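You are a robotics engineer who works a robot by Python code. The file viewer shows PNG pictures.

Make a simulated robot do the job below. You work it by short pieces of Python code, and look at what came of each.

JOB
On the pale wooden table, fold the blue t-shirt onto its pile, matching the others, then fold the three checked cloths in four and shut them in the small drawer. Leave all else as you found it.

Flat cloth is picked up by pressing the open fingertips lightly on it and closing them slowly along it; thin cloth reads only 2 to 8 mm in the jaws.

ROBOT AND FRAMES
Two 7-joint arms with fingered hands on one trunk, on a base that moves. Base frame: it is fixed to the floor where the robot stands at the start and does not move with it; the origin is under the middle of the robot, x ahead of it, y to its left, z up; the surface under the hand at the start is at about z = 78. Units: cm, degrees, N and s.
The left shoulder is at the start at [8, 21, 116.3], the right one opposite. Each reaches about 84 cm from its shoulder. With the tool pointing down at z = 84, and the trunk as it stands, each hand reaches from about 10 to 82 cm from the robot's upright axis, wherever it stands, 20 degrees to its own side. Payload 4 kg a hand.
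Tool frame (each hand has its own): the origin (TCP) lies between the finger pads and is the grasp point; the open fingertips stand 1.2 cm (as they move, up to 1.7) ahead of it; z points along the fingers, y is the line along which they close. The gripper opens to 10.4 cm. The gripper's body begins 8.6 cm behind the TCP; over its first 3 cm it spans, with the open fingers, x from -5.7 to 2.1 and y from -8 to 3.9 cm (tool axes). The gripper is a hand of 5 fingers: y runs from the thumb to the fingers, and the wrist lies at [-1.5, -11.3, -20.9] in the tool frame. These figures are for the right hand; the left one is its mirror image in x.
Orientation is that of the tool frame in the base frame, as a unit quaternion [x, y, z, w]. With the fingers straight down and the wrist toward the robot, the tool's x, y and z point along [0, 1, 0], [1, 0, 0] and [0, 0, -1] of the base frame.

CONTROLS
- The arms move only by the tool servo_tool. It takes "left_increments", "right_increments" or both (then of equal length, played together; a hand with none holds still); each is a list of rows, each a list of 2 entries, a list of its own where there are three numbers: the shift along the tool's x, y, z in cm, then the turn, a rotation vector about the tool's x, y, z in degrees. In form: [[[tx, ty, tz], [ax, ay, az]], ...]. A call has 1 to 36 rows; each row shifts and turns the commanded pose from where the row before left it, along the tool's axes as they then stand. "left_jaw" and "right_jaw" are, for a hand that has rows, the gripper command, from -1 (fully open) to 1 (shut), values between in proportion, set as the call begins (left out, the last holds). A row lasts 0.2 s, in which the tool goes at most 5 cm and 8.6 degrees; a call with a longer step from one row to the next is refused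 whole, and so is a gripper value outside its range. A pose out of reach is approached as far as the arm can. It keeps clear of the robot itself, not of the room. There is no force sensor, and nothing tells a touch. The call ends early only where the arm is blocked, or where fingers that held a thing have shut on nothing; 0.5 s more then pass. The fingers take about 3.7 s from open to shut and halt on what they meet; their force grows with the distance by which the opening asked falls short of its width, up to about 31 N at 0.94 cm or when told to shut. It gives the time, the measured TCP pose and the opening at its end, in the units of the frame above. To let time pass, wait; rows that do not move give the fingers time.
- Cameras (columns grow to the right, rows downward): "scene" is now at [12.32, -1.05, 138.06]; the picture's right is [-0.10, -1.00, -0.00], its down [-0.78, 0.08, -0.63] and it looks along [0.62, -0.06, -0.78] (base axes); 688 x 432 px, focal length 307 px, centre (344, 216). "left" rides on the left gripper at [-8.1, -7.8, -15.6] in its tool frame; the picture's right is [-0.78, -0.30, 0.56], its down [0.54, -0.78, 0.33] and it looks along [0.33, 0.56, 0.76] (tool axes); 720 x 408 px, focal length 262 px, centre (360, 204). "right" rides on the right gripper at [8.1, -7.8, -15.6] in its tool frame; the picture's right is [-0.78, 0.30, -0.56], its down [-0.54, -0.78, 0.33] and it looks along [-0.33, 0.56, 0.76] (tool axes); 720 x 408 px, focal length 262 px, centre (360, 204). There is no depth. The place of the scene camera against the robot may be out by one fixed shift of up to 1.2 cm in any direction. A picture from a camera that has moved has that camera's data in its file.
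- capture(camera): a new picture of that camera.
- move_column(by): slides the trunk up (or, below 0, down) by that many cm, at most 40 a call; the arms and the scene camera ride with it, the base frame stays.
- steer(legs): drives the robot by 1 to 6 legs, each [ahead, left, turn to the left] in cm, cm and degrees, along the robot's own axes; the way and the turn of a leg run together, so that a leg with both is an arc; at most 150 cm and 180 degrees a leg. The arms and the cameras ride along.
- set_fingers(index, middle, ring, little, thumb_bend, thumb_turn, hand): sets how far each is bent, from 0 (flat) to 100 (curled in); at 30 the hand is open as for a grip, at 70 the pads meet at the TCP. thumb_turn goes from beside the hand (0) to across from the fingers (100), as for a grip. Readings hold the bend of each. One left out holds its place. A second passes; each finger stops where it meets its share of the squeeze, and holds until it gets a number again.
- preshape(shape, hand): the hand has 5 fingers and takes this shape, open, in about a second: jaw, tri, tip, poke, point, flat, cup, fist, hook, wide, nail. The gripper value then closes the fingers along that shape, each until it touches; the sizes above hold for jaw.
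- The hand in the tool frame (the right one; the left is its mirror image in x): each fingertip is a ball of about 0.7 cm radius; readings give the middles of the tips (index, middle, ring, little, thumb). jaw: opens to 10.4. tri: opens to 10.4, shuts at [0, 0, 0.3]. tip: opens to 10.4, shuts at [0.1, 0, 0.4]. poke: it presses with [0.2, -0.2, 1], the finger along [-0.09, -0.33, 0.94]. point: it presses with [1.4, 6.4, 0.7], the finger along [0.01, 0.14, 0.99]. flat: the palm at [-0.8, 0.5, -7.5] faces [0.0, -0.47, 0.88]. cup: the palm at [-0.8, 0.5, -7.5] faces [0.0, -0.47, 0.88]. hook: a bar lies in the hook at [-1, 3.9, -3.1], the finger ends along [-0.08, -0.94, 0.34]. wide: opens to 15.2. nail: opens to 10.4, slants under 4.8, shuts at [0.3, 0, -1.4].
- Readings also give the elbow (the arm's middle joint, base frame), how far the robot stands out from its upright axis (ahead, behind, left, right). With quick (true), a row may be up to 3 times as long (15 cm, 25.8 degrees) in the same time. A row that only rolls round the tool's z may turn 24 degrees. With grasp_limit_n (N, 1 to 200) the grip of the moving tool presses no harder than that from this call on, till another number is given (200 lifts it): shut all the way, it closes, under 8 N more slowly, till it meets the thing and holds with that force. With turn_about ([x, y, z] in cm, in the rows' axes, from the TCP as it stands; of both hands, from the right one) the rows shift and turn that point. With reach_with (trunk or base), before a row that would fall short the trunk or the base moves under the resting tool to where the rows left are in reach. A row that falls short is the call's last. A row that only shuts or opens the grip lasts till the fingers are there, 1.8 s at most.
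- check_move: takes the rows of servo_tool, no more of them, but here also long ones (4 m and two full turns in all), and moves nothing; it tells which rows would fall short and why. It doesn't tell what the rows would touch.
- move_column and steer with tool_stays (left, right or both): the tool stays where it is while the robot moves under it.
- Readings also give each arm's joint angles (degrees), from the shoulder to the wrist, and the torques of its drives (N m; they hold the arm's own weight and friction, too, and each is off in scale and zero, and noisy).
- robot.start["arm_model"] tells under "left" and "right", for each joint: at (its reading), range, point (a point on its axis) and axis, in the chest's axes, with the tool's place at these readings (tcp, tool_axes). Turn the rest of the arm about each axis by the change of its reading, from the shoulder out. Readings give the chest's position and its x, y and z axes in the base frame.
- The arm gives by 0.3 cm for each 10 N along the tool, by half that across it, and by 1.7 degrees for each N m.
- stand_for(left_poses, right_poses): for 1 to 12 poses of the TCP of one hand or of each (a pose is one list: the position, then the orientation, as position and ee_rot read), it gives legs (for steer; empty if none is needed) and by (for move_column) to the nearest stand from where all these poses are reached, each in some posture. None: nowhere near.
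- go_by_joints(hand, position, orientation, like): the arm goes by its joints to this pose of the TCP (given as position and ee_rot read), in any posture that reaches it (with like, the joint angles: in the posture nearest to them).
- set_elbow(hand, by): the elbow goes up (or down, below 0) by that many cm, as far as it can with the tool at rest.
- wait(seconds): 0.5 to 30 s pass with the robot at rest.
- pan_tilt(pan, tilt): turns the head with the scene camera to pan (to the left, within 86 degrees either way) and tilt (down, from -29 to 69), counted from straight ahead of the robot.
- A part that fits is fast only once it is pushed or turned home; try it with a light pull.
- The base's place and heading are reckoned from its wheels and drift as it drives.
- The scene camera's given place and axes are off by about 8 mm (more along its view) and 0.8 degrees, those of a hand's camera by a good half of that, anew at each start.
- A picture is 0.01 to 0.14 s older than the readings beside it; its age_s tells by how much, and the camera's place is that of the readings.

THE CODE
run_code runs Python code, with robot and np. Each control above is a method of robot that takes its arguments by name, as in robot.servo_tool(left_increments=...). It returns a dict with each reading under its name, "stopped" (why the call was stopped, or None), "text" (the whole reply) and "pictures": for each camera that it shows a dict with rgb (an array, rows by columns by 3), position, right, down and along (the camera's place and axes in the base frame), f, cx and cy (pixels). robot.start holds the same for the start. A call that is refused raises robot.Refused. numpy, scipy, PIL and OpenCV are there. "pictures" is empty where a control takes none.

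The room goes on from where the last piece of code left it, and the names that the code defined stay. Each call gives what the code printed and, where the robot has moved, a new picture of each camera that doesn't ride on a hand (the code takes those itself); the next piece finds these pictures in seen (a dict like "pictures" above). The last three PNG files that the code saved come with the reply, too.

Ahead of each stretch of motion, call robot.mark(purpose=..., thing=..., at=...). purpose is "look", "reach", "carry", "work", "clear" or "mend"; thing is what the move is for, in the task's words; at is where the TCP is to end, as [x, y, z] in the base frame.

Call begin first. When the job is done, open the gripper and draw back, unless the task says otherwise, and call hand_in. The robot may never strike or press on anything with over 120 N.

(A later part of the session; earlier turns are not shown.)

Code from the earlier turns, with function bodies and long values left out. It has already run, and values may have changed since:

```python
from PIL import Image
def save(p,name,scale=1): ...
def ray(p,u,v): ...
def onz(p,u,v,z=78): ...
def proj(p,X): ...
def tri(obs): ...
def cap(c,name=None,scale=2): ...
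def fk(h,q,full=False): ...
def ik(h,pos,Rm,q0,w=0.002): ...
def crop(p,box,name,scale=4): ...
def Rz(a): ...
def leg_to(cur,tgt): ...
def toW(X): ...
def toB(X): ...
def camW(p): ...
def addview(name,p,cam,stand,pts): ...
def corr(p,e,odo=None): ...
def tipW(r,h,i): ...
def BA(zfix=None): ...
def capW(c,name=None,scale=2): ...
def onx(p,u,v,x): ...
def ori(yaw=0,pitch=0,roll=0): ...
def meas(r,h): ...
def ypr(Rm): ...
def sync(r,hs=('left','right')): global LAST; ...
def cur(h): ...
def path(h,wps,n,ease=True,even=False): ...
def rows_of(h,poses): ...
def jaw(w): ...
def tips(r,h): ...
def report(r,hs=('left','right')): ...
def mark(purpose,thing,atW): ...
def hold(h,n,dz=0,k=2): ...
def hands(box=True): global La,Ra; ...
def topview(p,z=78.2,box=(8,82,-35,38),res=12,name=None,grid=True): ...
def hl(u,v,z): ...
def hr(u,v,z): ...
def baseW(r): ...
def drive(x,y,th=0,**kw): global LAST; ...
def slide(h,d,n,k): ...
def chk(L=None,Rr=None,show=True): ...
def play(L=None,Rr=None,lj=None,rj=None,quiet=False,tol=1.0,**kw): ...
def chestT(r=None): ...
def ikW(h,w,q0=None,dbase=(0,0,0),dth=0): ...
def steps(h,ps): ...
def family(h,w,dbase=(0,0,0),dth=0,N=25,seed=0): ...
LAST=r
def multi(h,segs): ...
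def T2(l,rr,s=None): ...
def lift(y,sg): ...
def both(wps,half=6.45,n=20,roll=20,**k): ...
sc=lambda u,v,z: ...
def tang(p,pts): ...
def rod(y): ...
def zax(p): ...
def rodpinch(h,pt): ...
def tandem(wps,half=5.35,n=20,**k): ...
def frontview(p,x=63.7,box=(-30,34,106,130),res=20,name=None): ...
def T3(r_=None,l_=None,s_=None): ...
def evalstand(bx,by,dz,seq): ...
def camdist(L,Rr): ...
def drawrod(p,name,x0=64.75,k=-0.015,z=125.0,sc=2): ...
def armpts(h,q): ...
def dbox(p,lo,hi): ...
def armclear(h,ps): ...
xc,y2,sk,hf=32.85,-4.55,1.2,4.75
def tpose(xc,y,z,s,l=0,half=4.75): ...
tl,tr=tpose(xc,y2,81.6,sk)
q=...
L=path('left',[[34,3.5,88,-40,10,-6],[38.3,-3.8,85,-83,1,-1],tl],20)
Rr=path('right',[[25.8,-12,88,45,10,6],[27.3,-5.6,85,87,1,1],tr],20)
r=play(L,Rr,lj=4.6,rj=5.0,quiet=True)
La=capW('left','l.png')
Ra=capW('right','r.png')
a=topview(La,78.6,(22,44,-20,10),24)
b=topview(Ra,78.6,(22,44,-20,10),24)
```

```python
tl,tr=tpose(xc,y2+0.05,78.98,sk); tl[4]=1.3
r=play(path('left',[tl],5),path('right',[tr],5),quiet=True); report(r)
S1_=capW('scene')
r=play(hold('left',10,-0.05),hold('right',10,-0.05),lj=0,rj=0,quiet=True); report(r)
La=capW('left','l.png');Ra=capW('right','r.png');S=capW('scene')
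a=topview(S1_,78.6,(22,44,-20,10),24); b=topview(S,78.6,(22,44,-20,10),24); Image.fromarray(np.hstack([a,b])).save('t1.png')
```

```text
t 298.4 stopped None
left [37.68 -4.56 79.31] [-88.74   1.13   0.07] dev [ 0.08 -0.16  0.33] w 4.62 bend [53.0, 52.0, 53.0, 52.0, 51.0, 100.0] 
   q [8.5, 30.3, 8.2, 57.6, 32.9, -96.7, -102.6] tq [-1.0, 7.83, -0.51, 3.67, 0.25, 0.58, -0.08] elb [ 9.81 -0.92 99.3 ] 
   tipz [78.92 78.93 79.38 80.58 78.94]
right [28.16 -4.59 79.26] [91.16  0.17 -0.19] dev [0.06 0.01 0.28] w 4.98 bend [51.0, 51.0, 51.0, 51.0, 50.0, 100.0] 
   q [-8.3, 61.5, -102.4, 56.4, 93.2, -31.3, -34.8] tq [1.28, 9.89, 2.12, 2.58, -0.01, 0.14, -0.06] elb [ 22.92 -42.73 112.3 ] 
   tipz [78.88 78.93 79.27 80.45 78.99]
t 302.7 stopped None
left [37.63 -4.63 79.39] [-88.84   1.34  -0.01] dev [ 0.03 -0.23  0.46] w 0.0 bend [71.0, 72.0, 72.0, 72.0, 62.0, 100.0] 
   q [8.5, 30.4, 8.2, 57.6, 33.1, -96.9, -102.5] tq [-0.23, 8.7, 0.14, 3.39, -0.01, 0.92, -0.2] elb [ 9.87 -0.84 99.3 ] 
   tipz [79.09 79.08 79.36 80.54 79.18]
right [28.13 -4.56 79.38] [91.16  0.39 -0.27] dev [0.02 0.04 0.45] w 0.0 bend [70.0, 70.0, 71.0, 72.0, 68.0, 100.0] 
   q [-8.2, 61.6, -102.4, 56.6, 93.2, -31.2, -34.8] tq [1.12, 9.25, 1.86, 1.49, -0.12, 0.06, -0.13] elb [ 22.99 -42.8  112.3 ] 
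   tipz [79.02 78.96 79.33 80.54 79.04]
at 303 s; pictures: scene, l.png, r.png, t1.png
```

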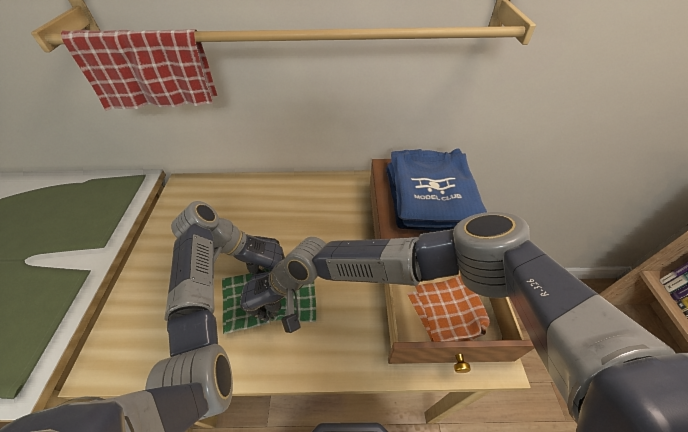

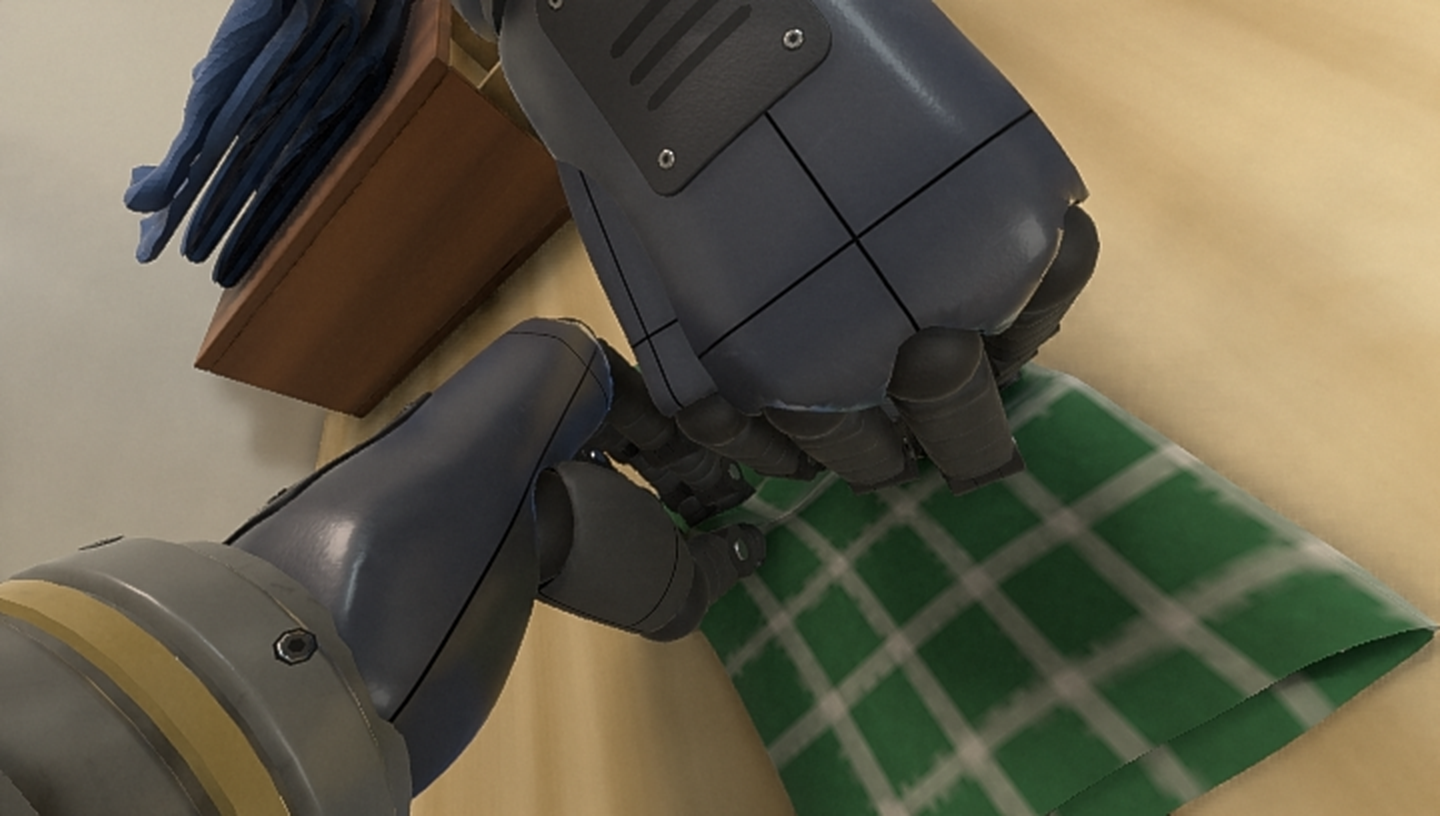

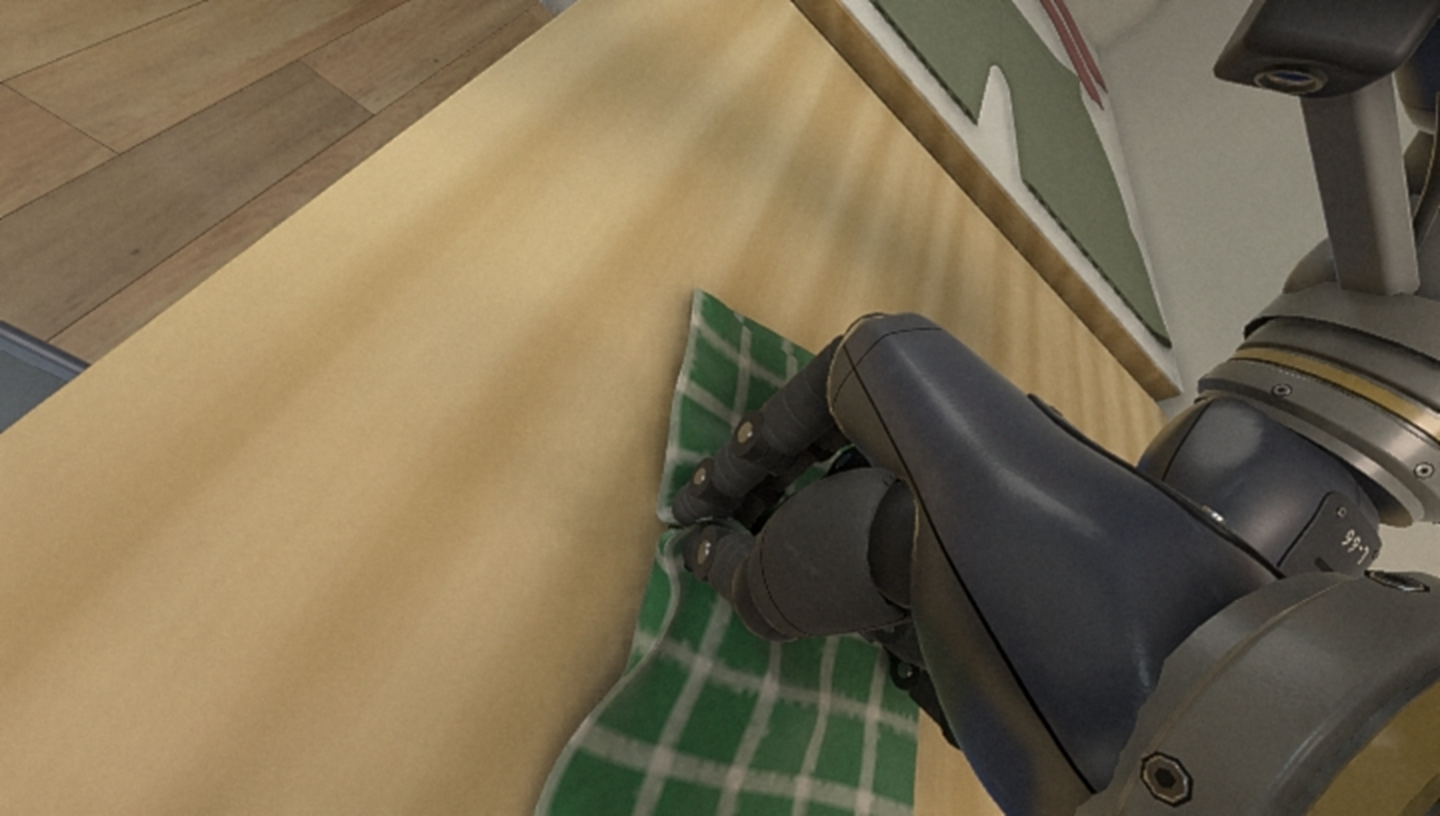

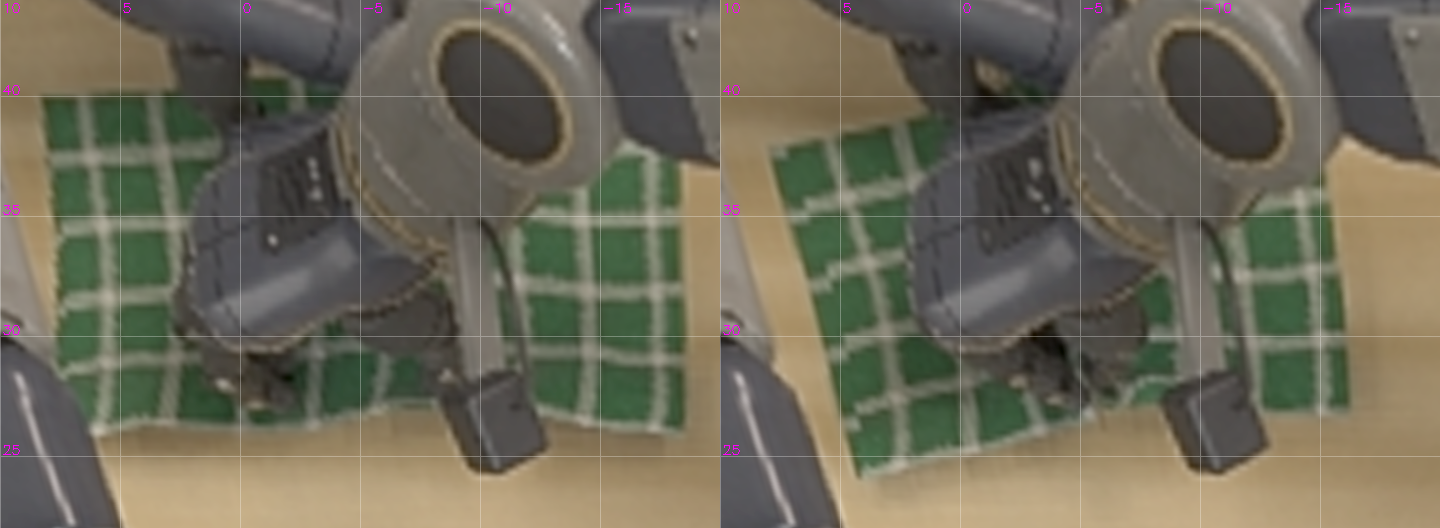

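```python
print(tips(LAST,'left'),tips(LAST,'right'))
r=play(hold('left',5,0.42,3),hold('right',5,0.35,3),lj=0,rj=0,quiet=True); report(r); print(tips(r,'left'))
La=capW('left','l.png');Ra=capW('right');S=capW('scene')
a=topview(La,78.6,(22,44,-20,10),24); b=topview(S,78.6,(22,44,-20,10),24); Image.fromarray(np.hstack([a,b])).save('t1.png')
```

```text
[[37.08 -4.6  79.09]
 [38.51 -4.5  79.08]
 [40.47 -4.53 79.36]
 [41.91 -4.75 80.54]
 [37.48 -3.17 79.18]] [[27.54 -4.46 79.02]
 [29.29 -4.03 78.96]
 [30.98 -4.45 79.33]
 [32.47 -4.27 80.54]
 [28.57 -5.54 79.04]]
t 303.8 stopped None
left [37.63 -4.57 79.49] [-88.84   1.26  -0.23] dev [ 0.03 -0.17  0.14] w 0.0 bend [71.0, 72.0, 72.0, 72.0, 62.0, 100.0] 
   q [8.6, 30.3, 8.3, 58.1, 33.2, -97.3, -102.3] tq [-0.02, 9.27, 0.29, 4.95, 0.33, 0.32, -0.11] elb [ 9.81 -0.92 99.2 ] 
   tipz [79.19 79.18 79.45 80.63 79.28]
right [28.14 -4.59 79.43] [91.16  0.21 -0.08] dev [0.03 0.01 0.15] w 0.0 bend [70.0, 70.0, 71.0, 72.0, 68.0, 100.0] 
   q [-8.0, 61.8, -102.6, 57.1, 92.8, -31.3, -34.0] tq [0.23, 10.56, 3.06, 3.05, 0.15, 0.34, -0.05] elb [ 23.07 -42.86 112.4 ] 
   tipz [79.07 79.   79.37 80.58 79.09]
[[37.08 -4.55 79.19]
 [38.7  -4.5  79.18]
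 [40.47 -4.47 79.45]
 [41.91 -4.7  80.63]
 [37.48 -3.12 79.28]]
at 304 s; pictures: scene, l.png, t1.png
```

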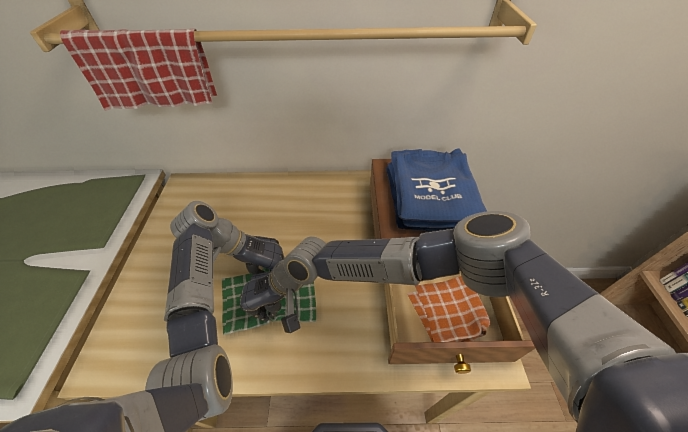

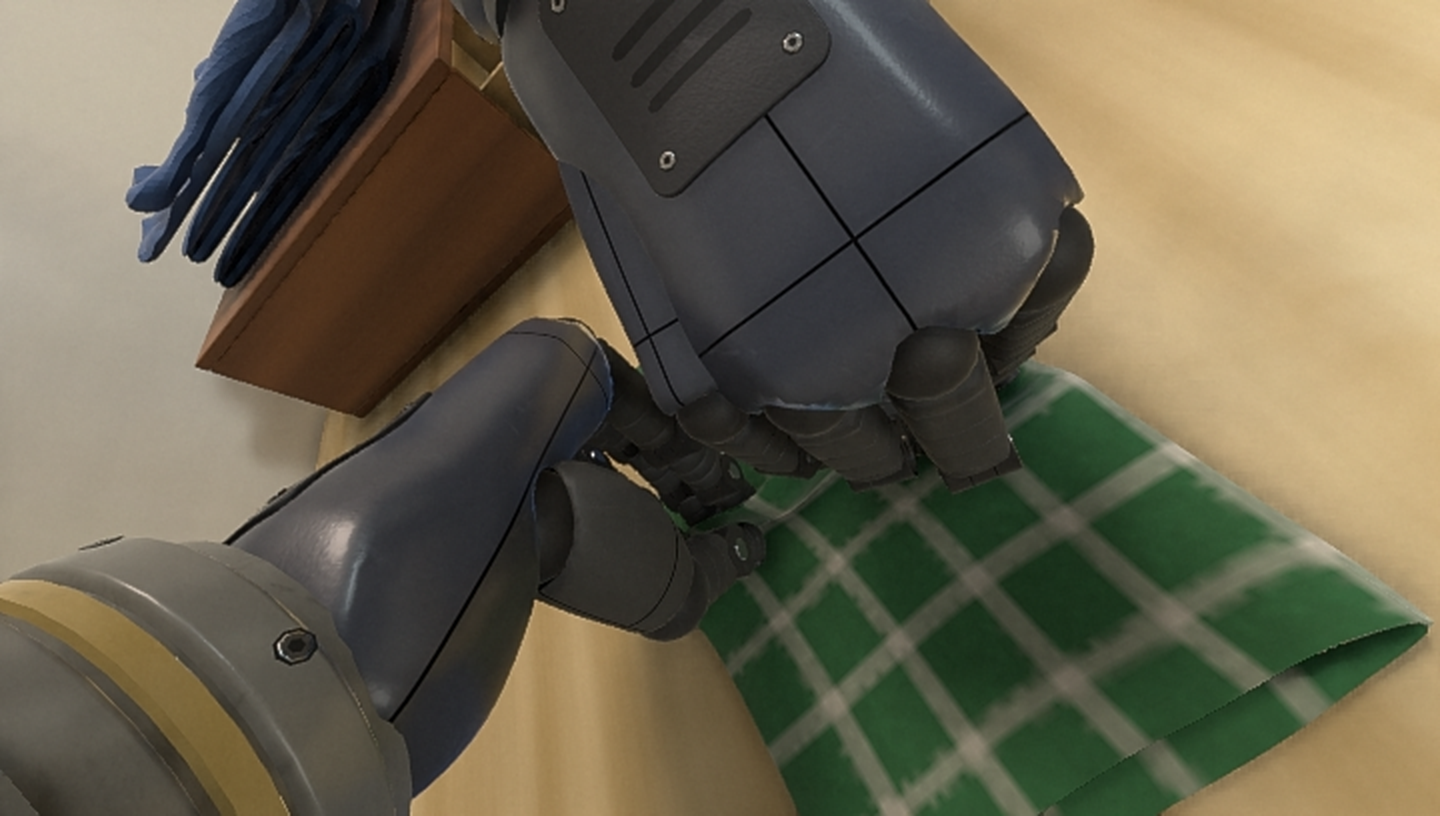

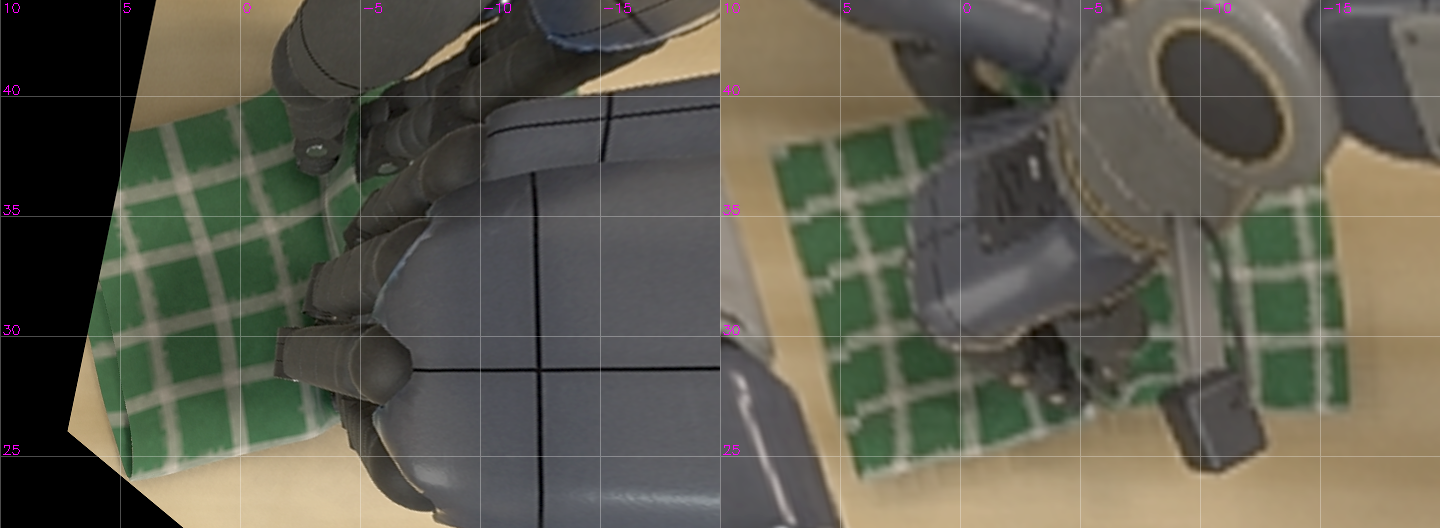

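```python
mark('work','green checked cloth',[31.5,-13,97])
L,Rr=tandem([[xc,-4.5,84,sk,0],[32.6,-5.5,91,1,0],[31.5,-13,97,0.5,0]],half=4.8,n=15)
print(steps('left',L),steps('right',Rr))
r=play(L,Rr,quiet=True); report(r)
La=capW('left','l.png');Ra=capW('right','r.png');S=capW('scene','s.png')
```

```text
(np.float64(2.0), np.float64(0.4)) (np.float64(2.0), np.float64(0.1))
t 307.4 stopped None
left [ 36.34 -13.16  96.94] [-89.57   0.15   0.07] dev [ 0.04 -0.2  -0.06] w 0.0 bend [71.0, 72.0, 72.0, 72.0, 62.0, 100.0] 
   q [-0.2, 36.5, 2.0, 84.5, 40.3, -114.9, -71.4] tq [0.15, 11.05, 0.77, 4.53, 0.66, 0.61, -0.09] elb [ 12.74  -2.7  100.9 ] 
   tipz [96.64 96.64 96.91 98.1  96.76]
right [ 26.75 -13.13  97.  ] [90.8   0.18 -0.19] dev [ 0.05 -0.09  0.  ] w 0.0 bend [71.0, 70.0, 72.0, 72.0, 69.0, 100.0] 
   q [14.5, 83.8, -101.1, 93.3, 92.2, -43.0, -15.5] tq [0.34, 9.76, 4.51, 2.57, 0.3, 0.55, 0.0] elb [ 24.74 -54.   123.3 ] 
   tipz [96.64 96.58 96.95 98.15 96.87]
at 309 s; pictures: scene, l.png, r.png, s.png
```

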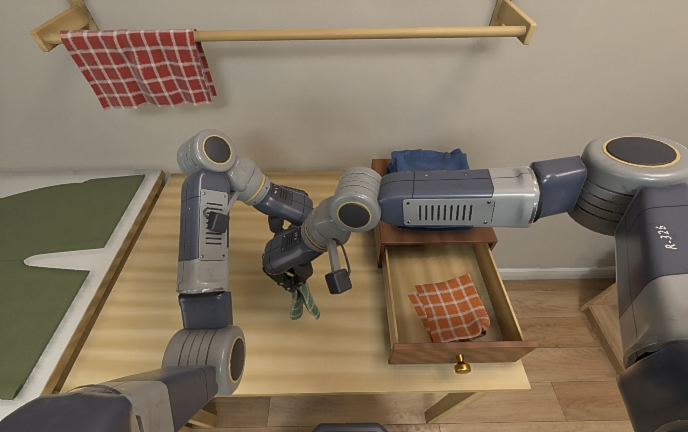

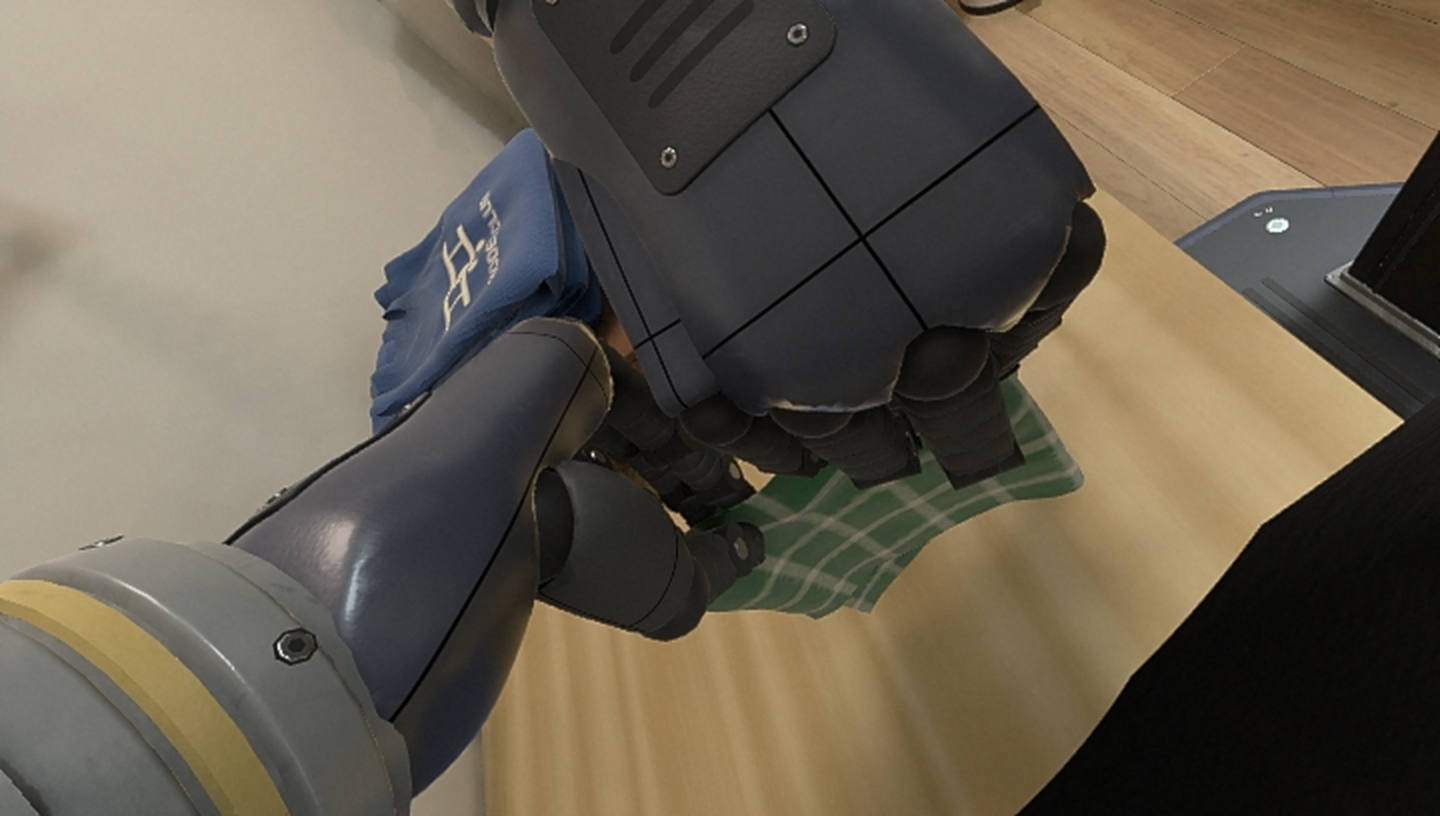

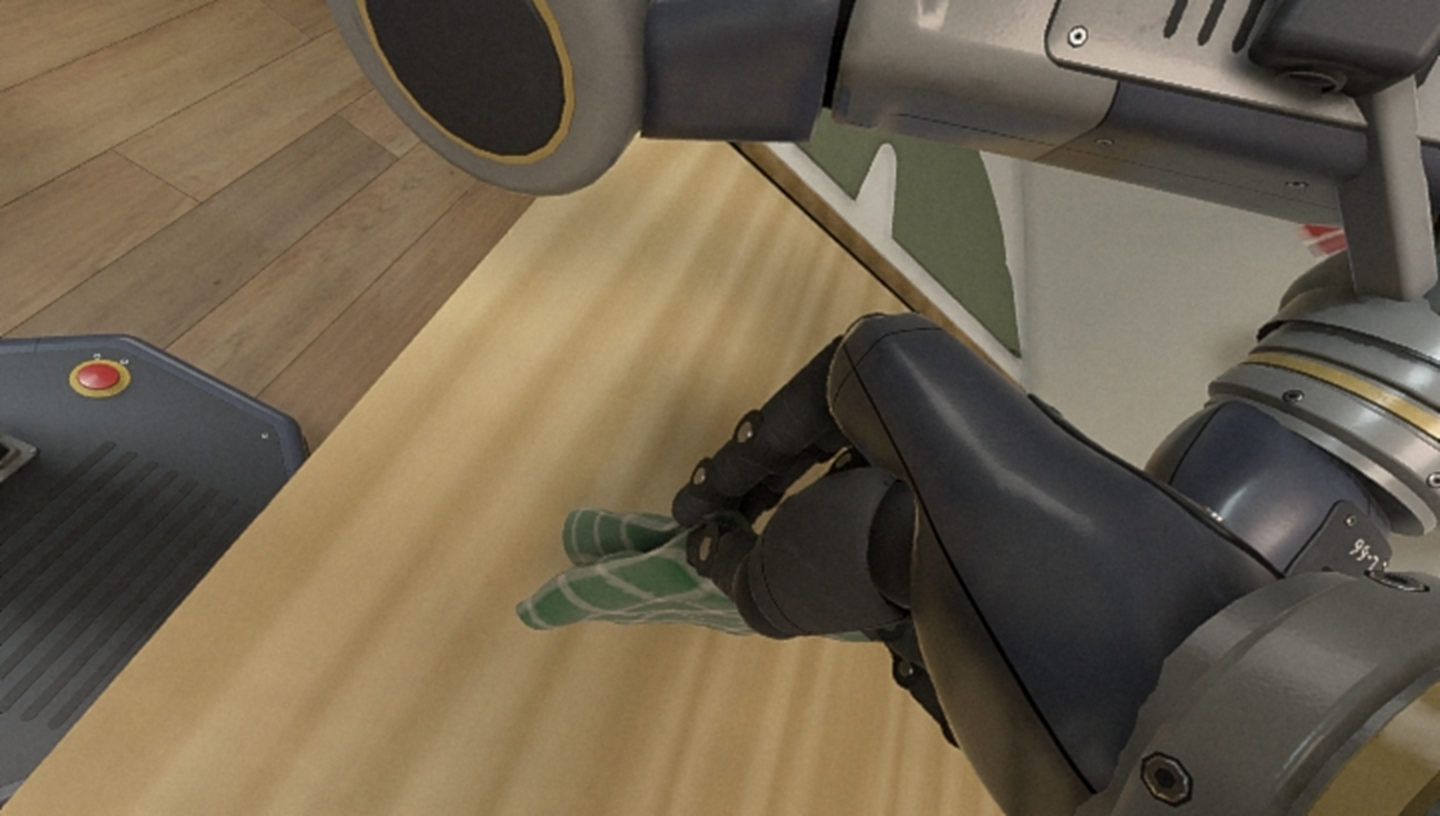

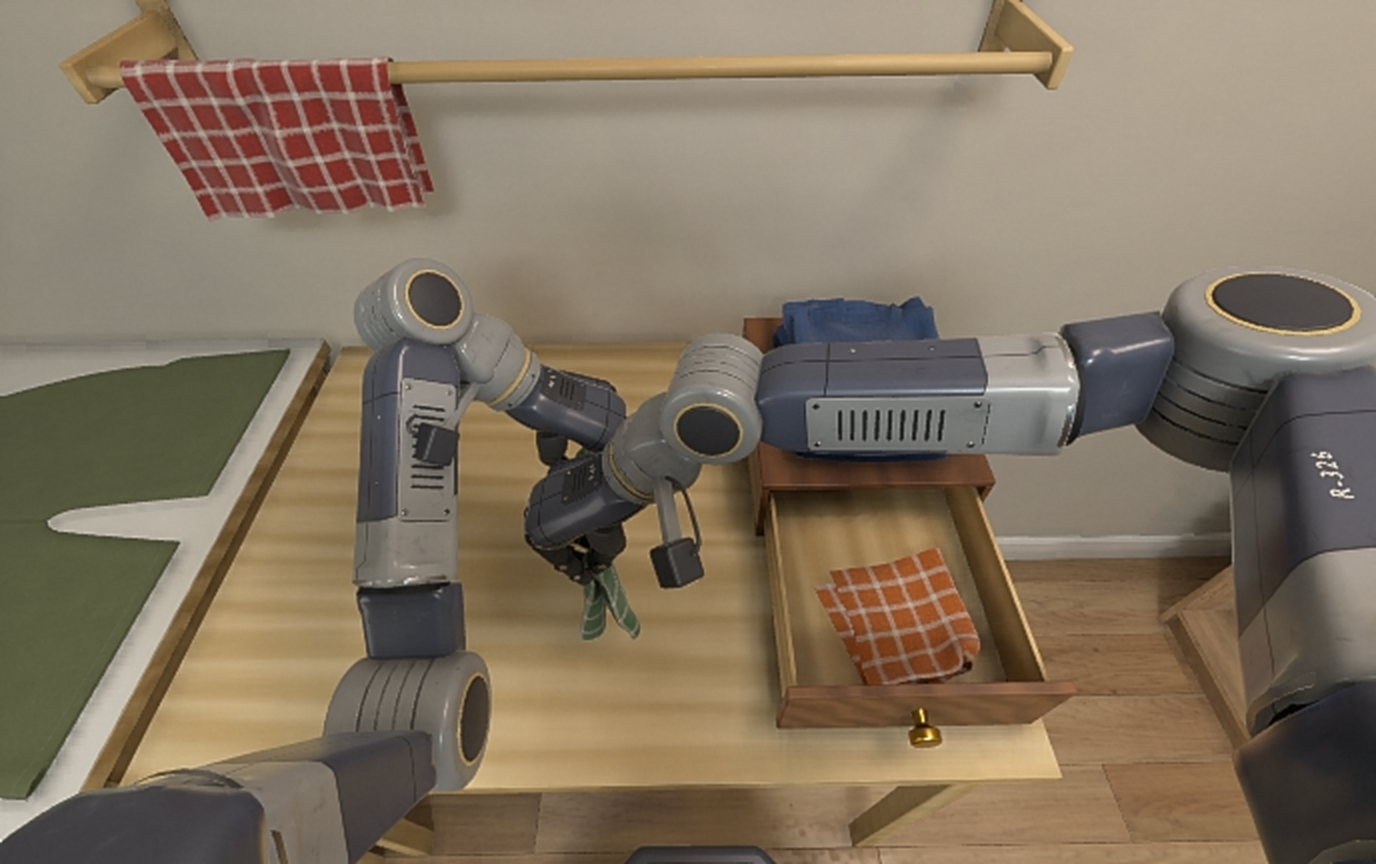

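```python
def ony(p,u,v,y):
    o,d=ray(p,u,v); return o+d*(y-o[1])/d[1]
print('near +Y',tri([(La,1083/2,484/2),(Ra,570/2,512/2),(S,586/2,640/2)]))
print('near -Y',tri([(Ra,517/2,612/2),(S,636/2,638/2)]))
for y in (-12,-12.5,-13,-13.5): print(y,'L1',ony(La,817/2,617/2,y),'L2',ony(La,870/2,612/2,y))
crop(La,(345,200,560,325),'c1.png',6)
wp=[[30.2,-23,97,0,0],[29.7,-33,94.5,0,0],[29.7,-39.5,89,0,0],[29.7,-43.5,85,0,0],[29.7,-46.3,83.2,0,-4]]
L,Rr=tandem(wp,half=4.8,n=26); print(steps('left',L),steps('right',Rr),chk(L,Rr)); print(armclear('left',L))
```

```text
near +Y (array([ 25.06, -11.43,  84.03]), [array([-3.66, -1.94]), array([-1.43,  2.11]), array([-2.62,  0.56])])
near -Y (array([ 24.38, -17.27,  86.72]), [array([-1.77,  2.11]), array([-1.01, -0.28])])
-12 L1 [ 42.08 -12.    77.97] L2 [ 40.67 -12.    71.21]
-12.5 L1 [ 43.16 -12.5   75.32] L2 [ 41.64 -12.5   68.05]
-13 L1 [ 44.25 -13.    72.67] L2 [ 42.62 -13.    64.88]
-13.5 L1 [ 45.33 -13.5   70.02] L2 [ 43.6  -13.5   61.72]
every row is in reach
(np.float64(2.1), np.float64(1.2)) (np.float64(2.1), np.float64(1.2)) True
left q [-34.  46. -10.  39.  42. -60. -60.] elbow [ 13.47 -13.62 103.97]
[[32.8 32.6 32.3 32.  31.6 30.6 29.6 28.7 27.6 26.4 25.1 23.8 22.5 21.3 19.9 18.3 16.8 15.5 14.3 13.1 12.1 11.3 10.6 10.   9.6  9.2]
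 [22.8 22.7 22.7 22.6 22.6 22.6 22.7 22.8 22.9 23.  23.1 23.3 23.4 23.6 23.7 23.8 24.  24.2 24.4 23.8 22.8 22.  21.3 20.7 20.3 19.9]
 [ 0.   0.   0.   0.   0.   0.   0.   0.   0.   0.   0.   0.   0.   0.   0.   0.   0.   0.   0.   0.   0.   0.   0.   0.   0.   0. ]]
at 309 s; pictures: scene, c1.png
```

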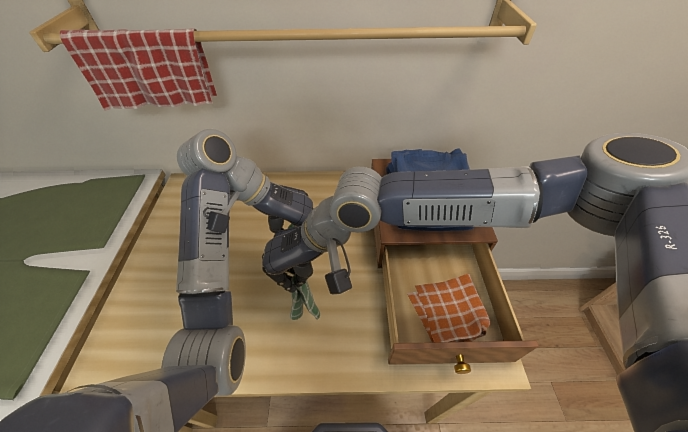

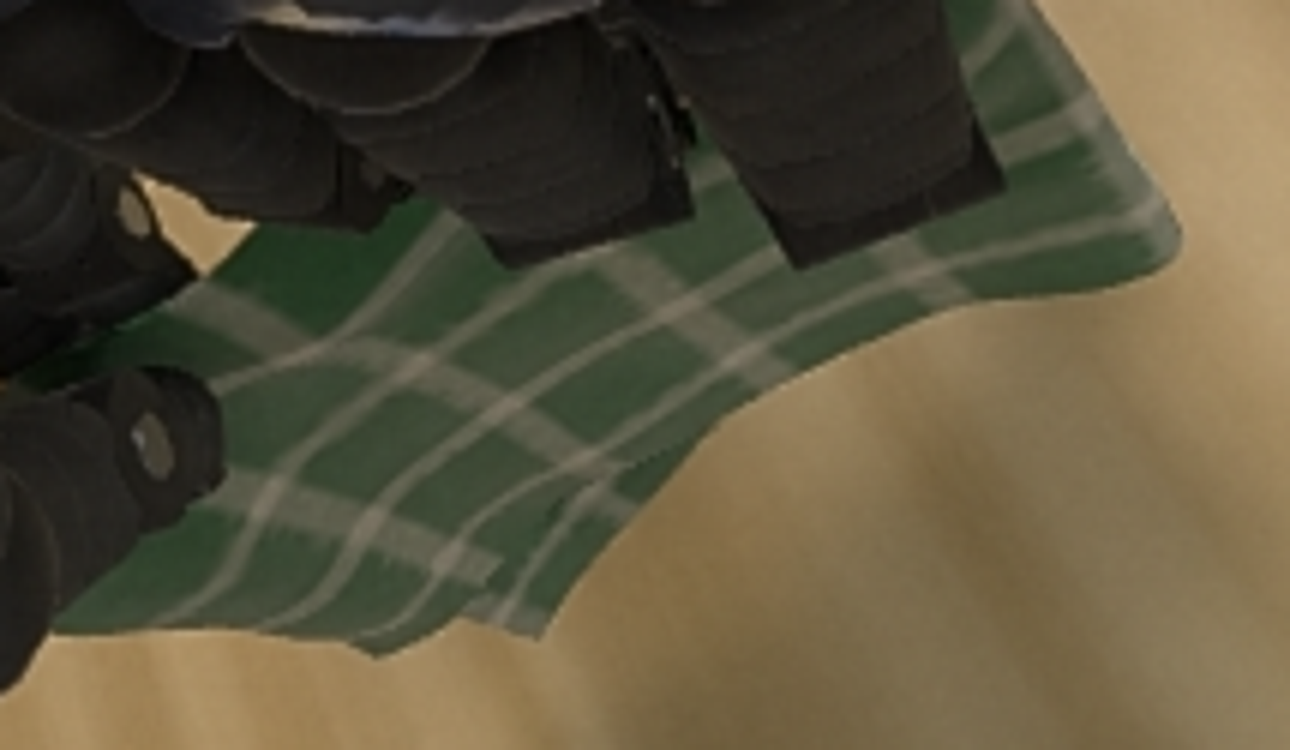

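```python
mark('carry','green checked cloth',[29.7,-46.3,83.2])
r=play(L,Rr,quiet=True); report(r)
La=capW('left','l.png');Ra=capW('right','r.png');S=capW('scene')
a=topview(La,81,(17,43,-58,-31),26); b=topview(S,81,(17,43,-58,-31),26); Image.fromarray(np.hstack([a,b])).save('t1.png')
```

```text
t 314.5 stopped None
left [ 34.56 -46.62  83.06] [-90.03   3.84  -0.17] dev [ 0.06 -0.32 -0.14] w 0.0 bend [71.0, 72.0, 72.0, 72.0, 62.0, 100.0] 
   q [-36.1, 46.1, -5.9, 39.0, 39.3, -61.1, -60.9] tq [0.48, 14.31, 0.36, 6.61, 0.37, 0.93, -0.03] elb [ 12.97 -14.33 104.  ] 
   tipz [82.76 82.75 83.02 84.21 82.78]
right [ 24.98 -46.45  83.15] [90.21 -3.81 -0.08] dev [ 0.08 -0.15 -0.05] w 0.0 bend [71.0, 70.0, 72.0, 72.0, 69.0, 100.0] 
   q [71.2, 70.5, -118.2, 92.8, 103.1, -51.7, -78.3] tq [1.26, 9.13, 3.34, 4.38, 0.42, -0.17, 0.06] elb [  3.86 -72.27 117.1 ] 
   tipz [82.78 82.6  83.09 84.28 83.03]
at 314 s; pictures: scene, l.png, r.png, t1.png
```

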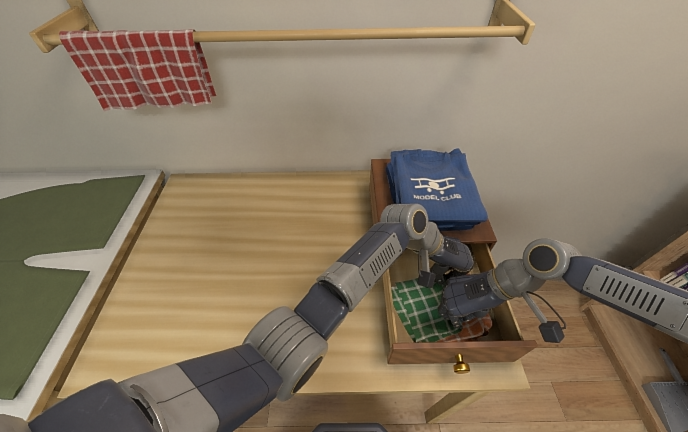

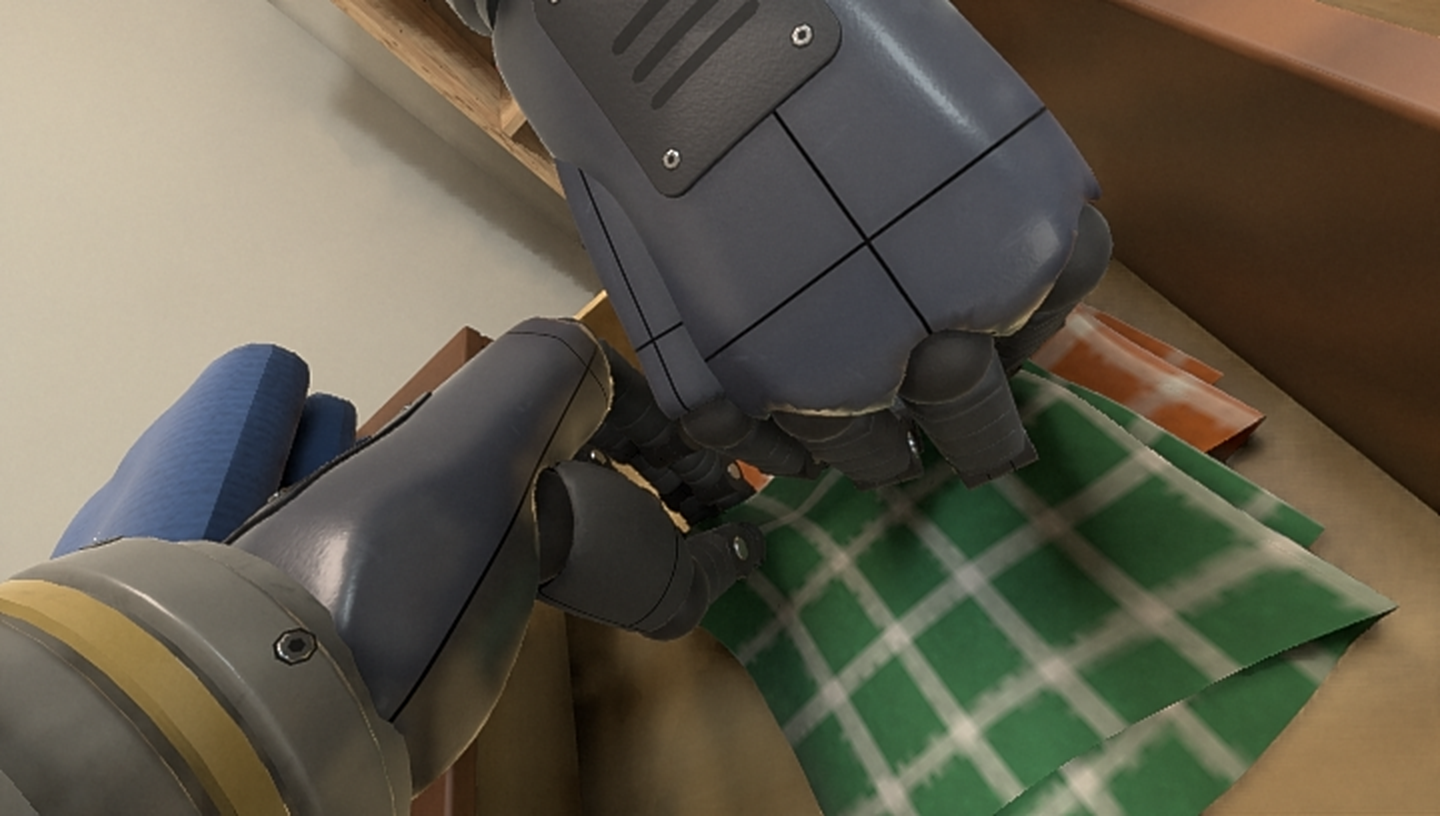

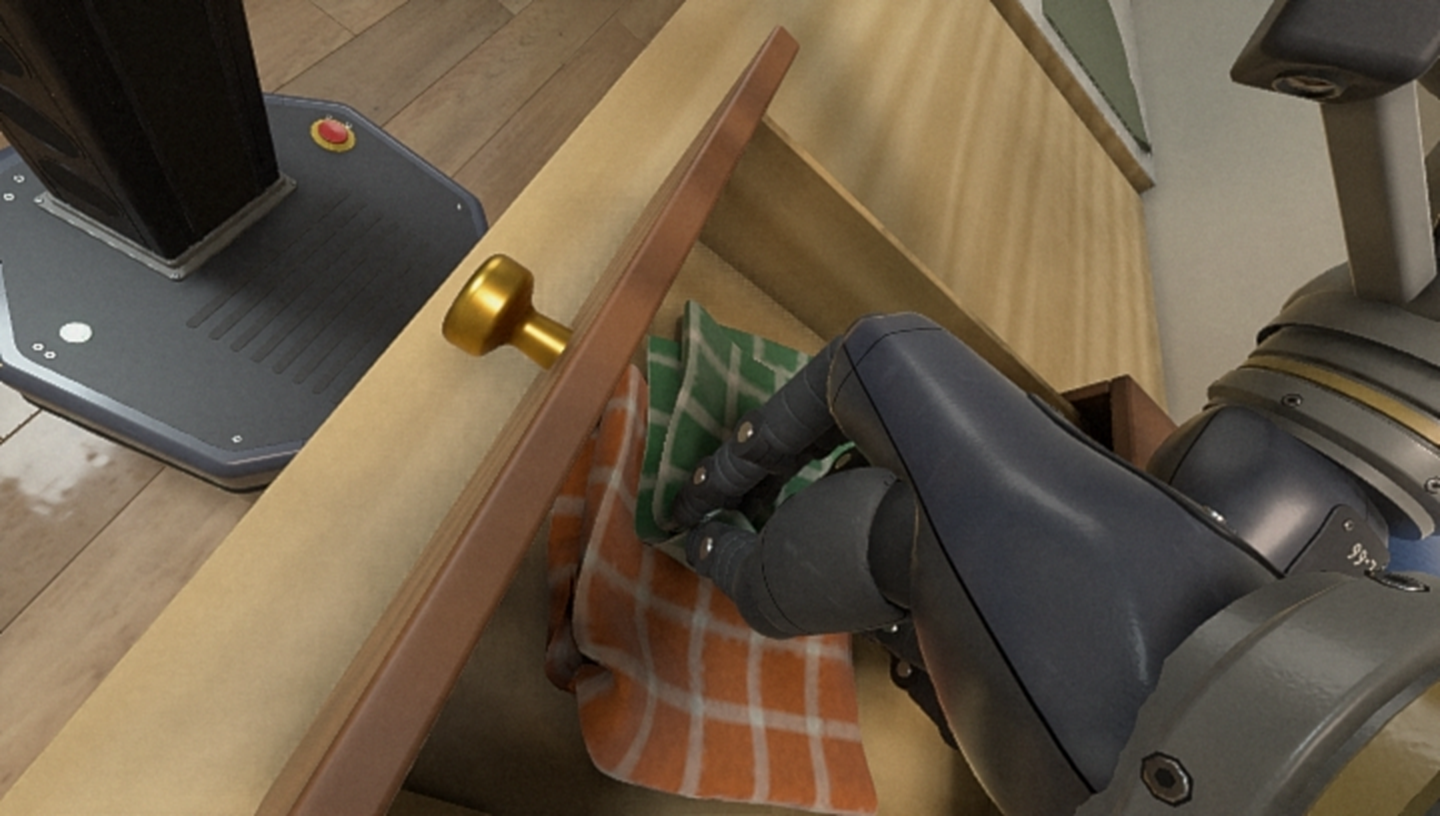

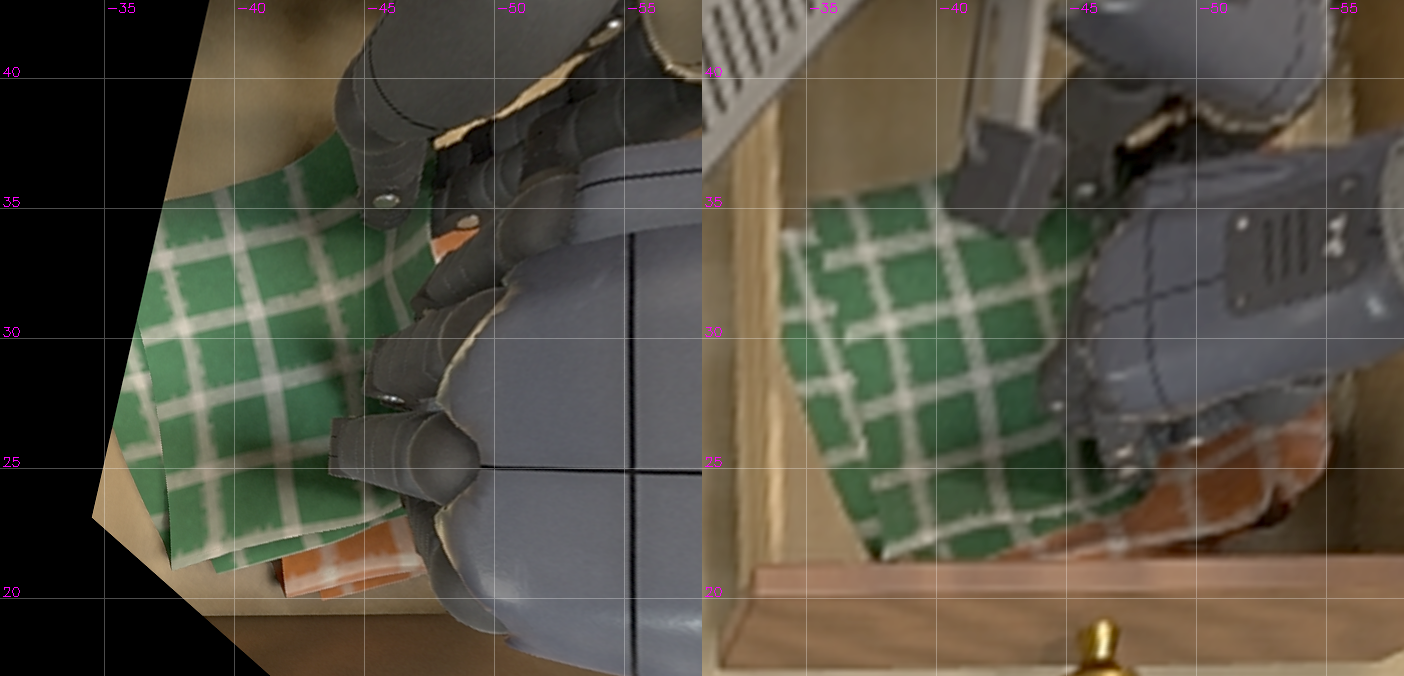

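```python
mark('carry','green checked cloth',[29.9,-47.4,83.3])
L,Rr=tandem([[29.9,-47.4,83.3,-9,-6]],half=4.8,n=5)
r=play(L,Rr,quiet=True)
mark('clear','green checked cloth',[29.5,-46,98])
L1,R1=tandem([[29.9,-48.5,83.4,-7,-8],[29.9,-49.5,84.0,-5,-8],[29.7,-49.3,87.5,-3,-7],[29.3,-46,98,0,-4]],half=4.9,n=14,even=True,ease=False)
print(steps('left',L1),steps('right',R1))
r=play(L1,R1,lj=3.0,rj=3.0,quiet=True); report(r)
La=capW('left','l.png');Ra=capW('right','r.png');S=capW('scene')
a=topview(La,81,(17,43,-58,-31),26); b=topview(S,81,(17,43,-58,-31),26); Image.fromarray(np.hstack([a,b])).save('t1.png')
```

```text
(np.float64(4.1), np.float64(1.5)) (np.float64(4.0), np.float64(1.5))
t 319.9 stopped None
left [ 34.27 -46.2   97.98] [-89.93   3.88  -0.06] dev [ 0.07 -0.2  -0.02] w 3.14 bend [58.0, 58.0, 58.0, 58.0, 58.0, 100.0] 
   q [-34.4, 51.7, -7.4, 58.8, 35.9, -81.6, -45.5] tq [-0.22, 13.84, 1.07, 5.51, 0.67, 0.71, -0.02] elb [ 15.02 -14.99 106.  ] 
   tipz [97.74 97.75 98.13 99.33 97.57]
right [ 24.41 -46.1   97.96] [89.97 -3.99  0.1 ] dev [ 0.01 -0.1  -0.04] w 3.1 bend [59.0, 58.0, 58.0, 59.0, 58.0, 100.0] 
   q [74.6, 87.5, -102.5, 108.1, 113.9, -62.5, -66.0] tq [0.33, 9.05, 4.19, 2.17, 0.47, 0.32, -0.05] elb [  2.39 -74.03 125.3 ] 
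   tipz [97.39 97.36 97.75 98.96 97.77]
at 320 s; pictures: scene, l.png, r.png, t1.png
```

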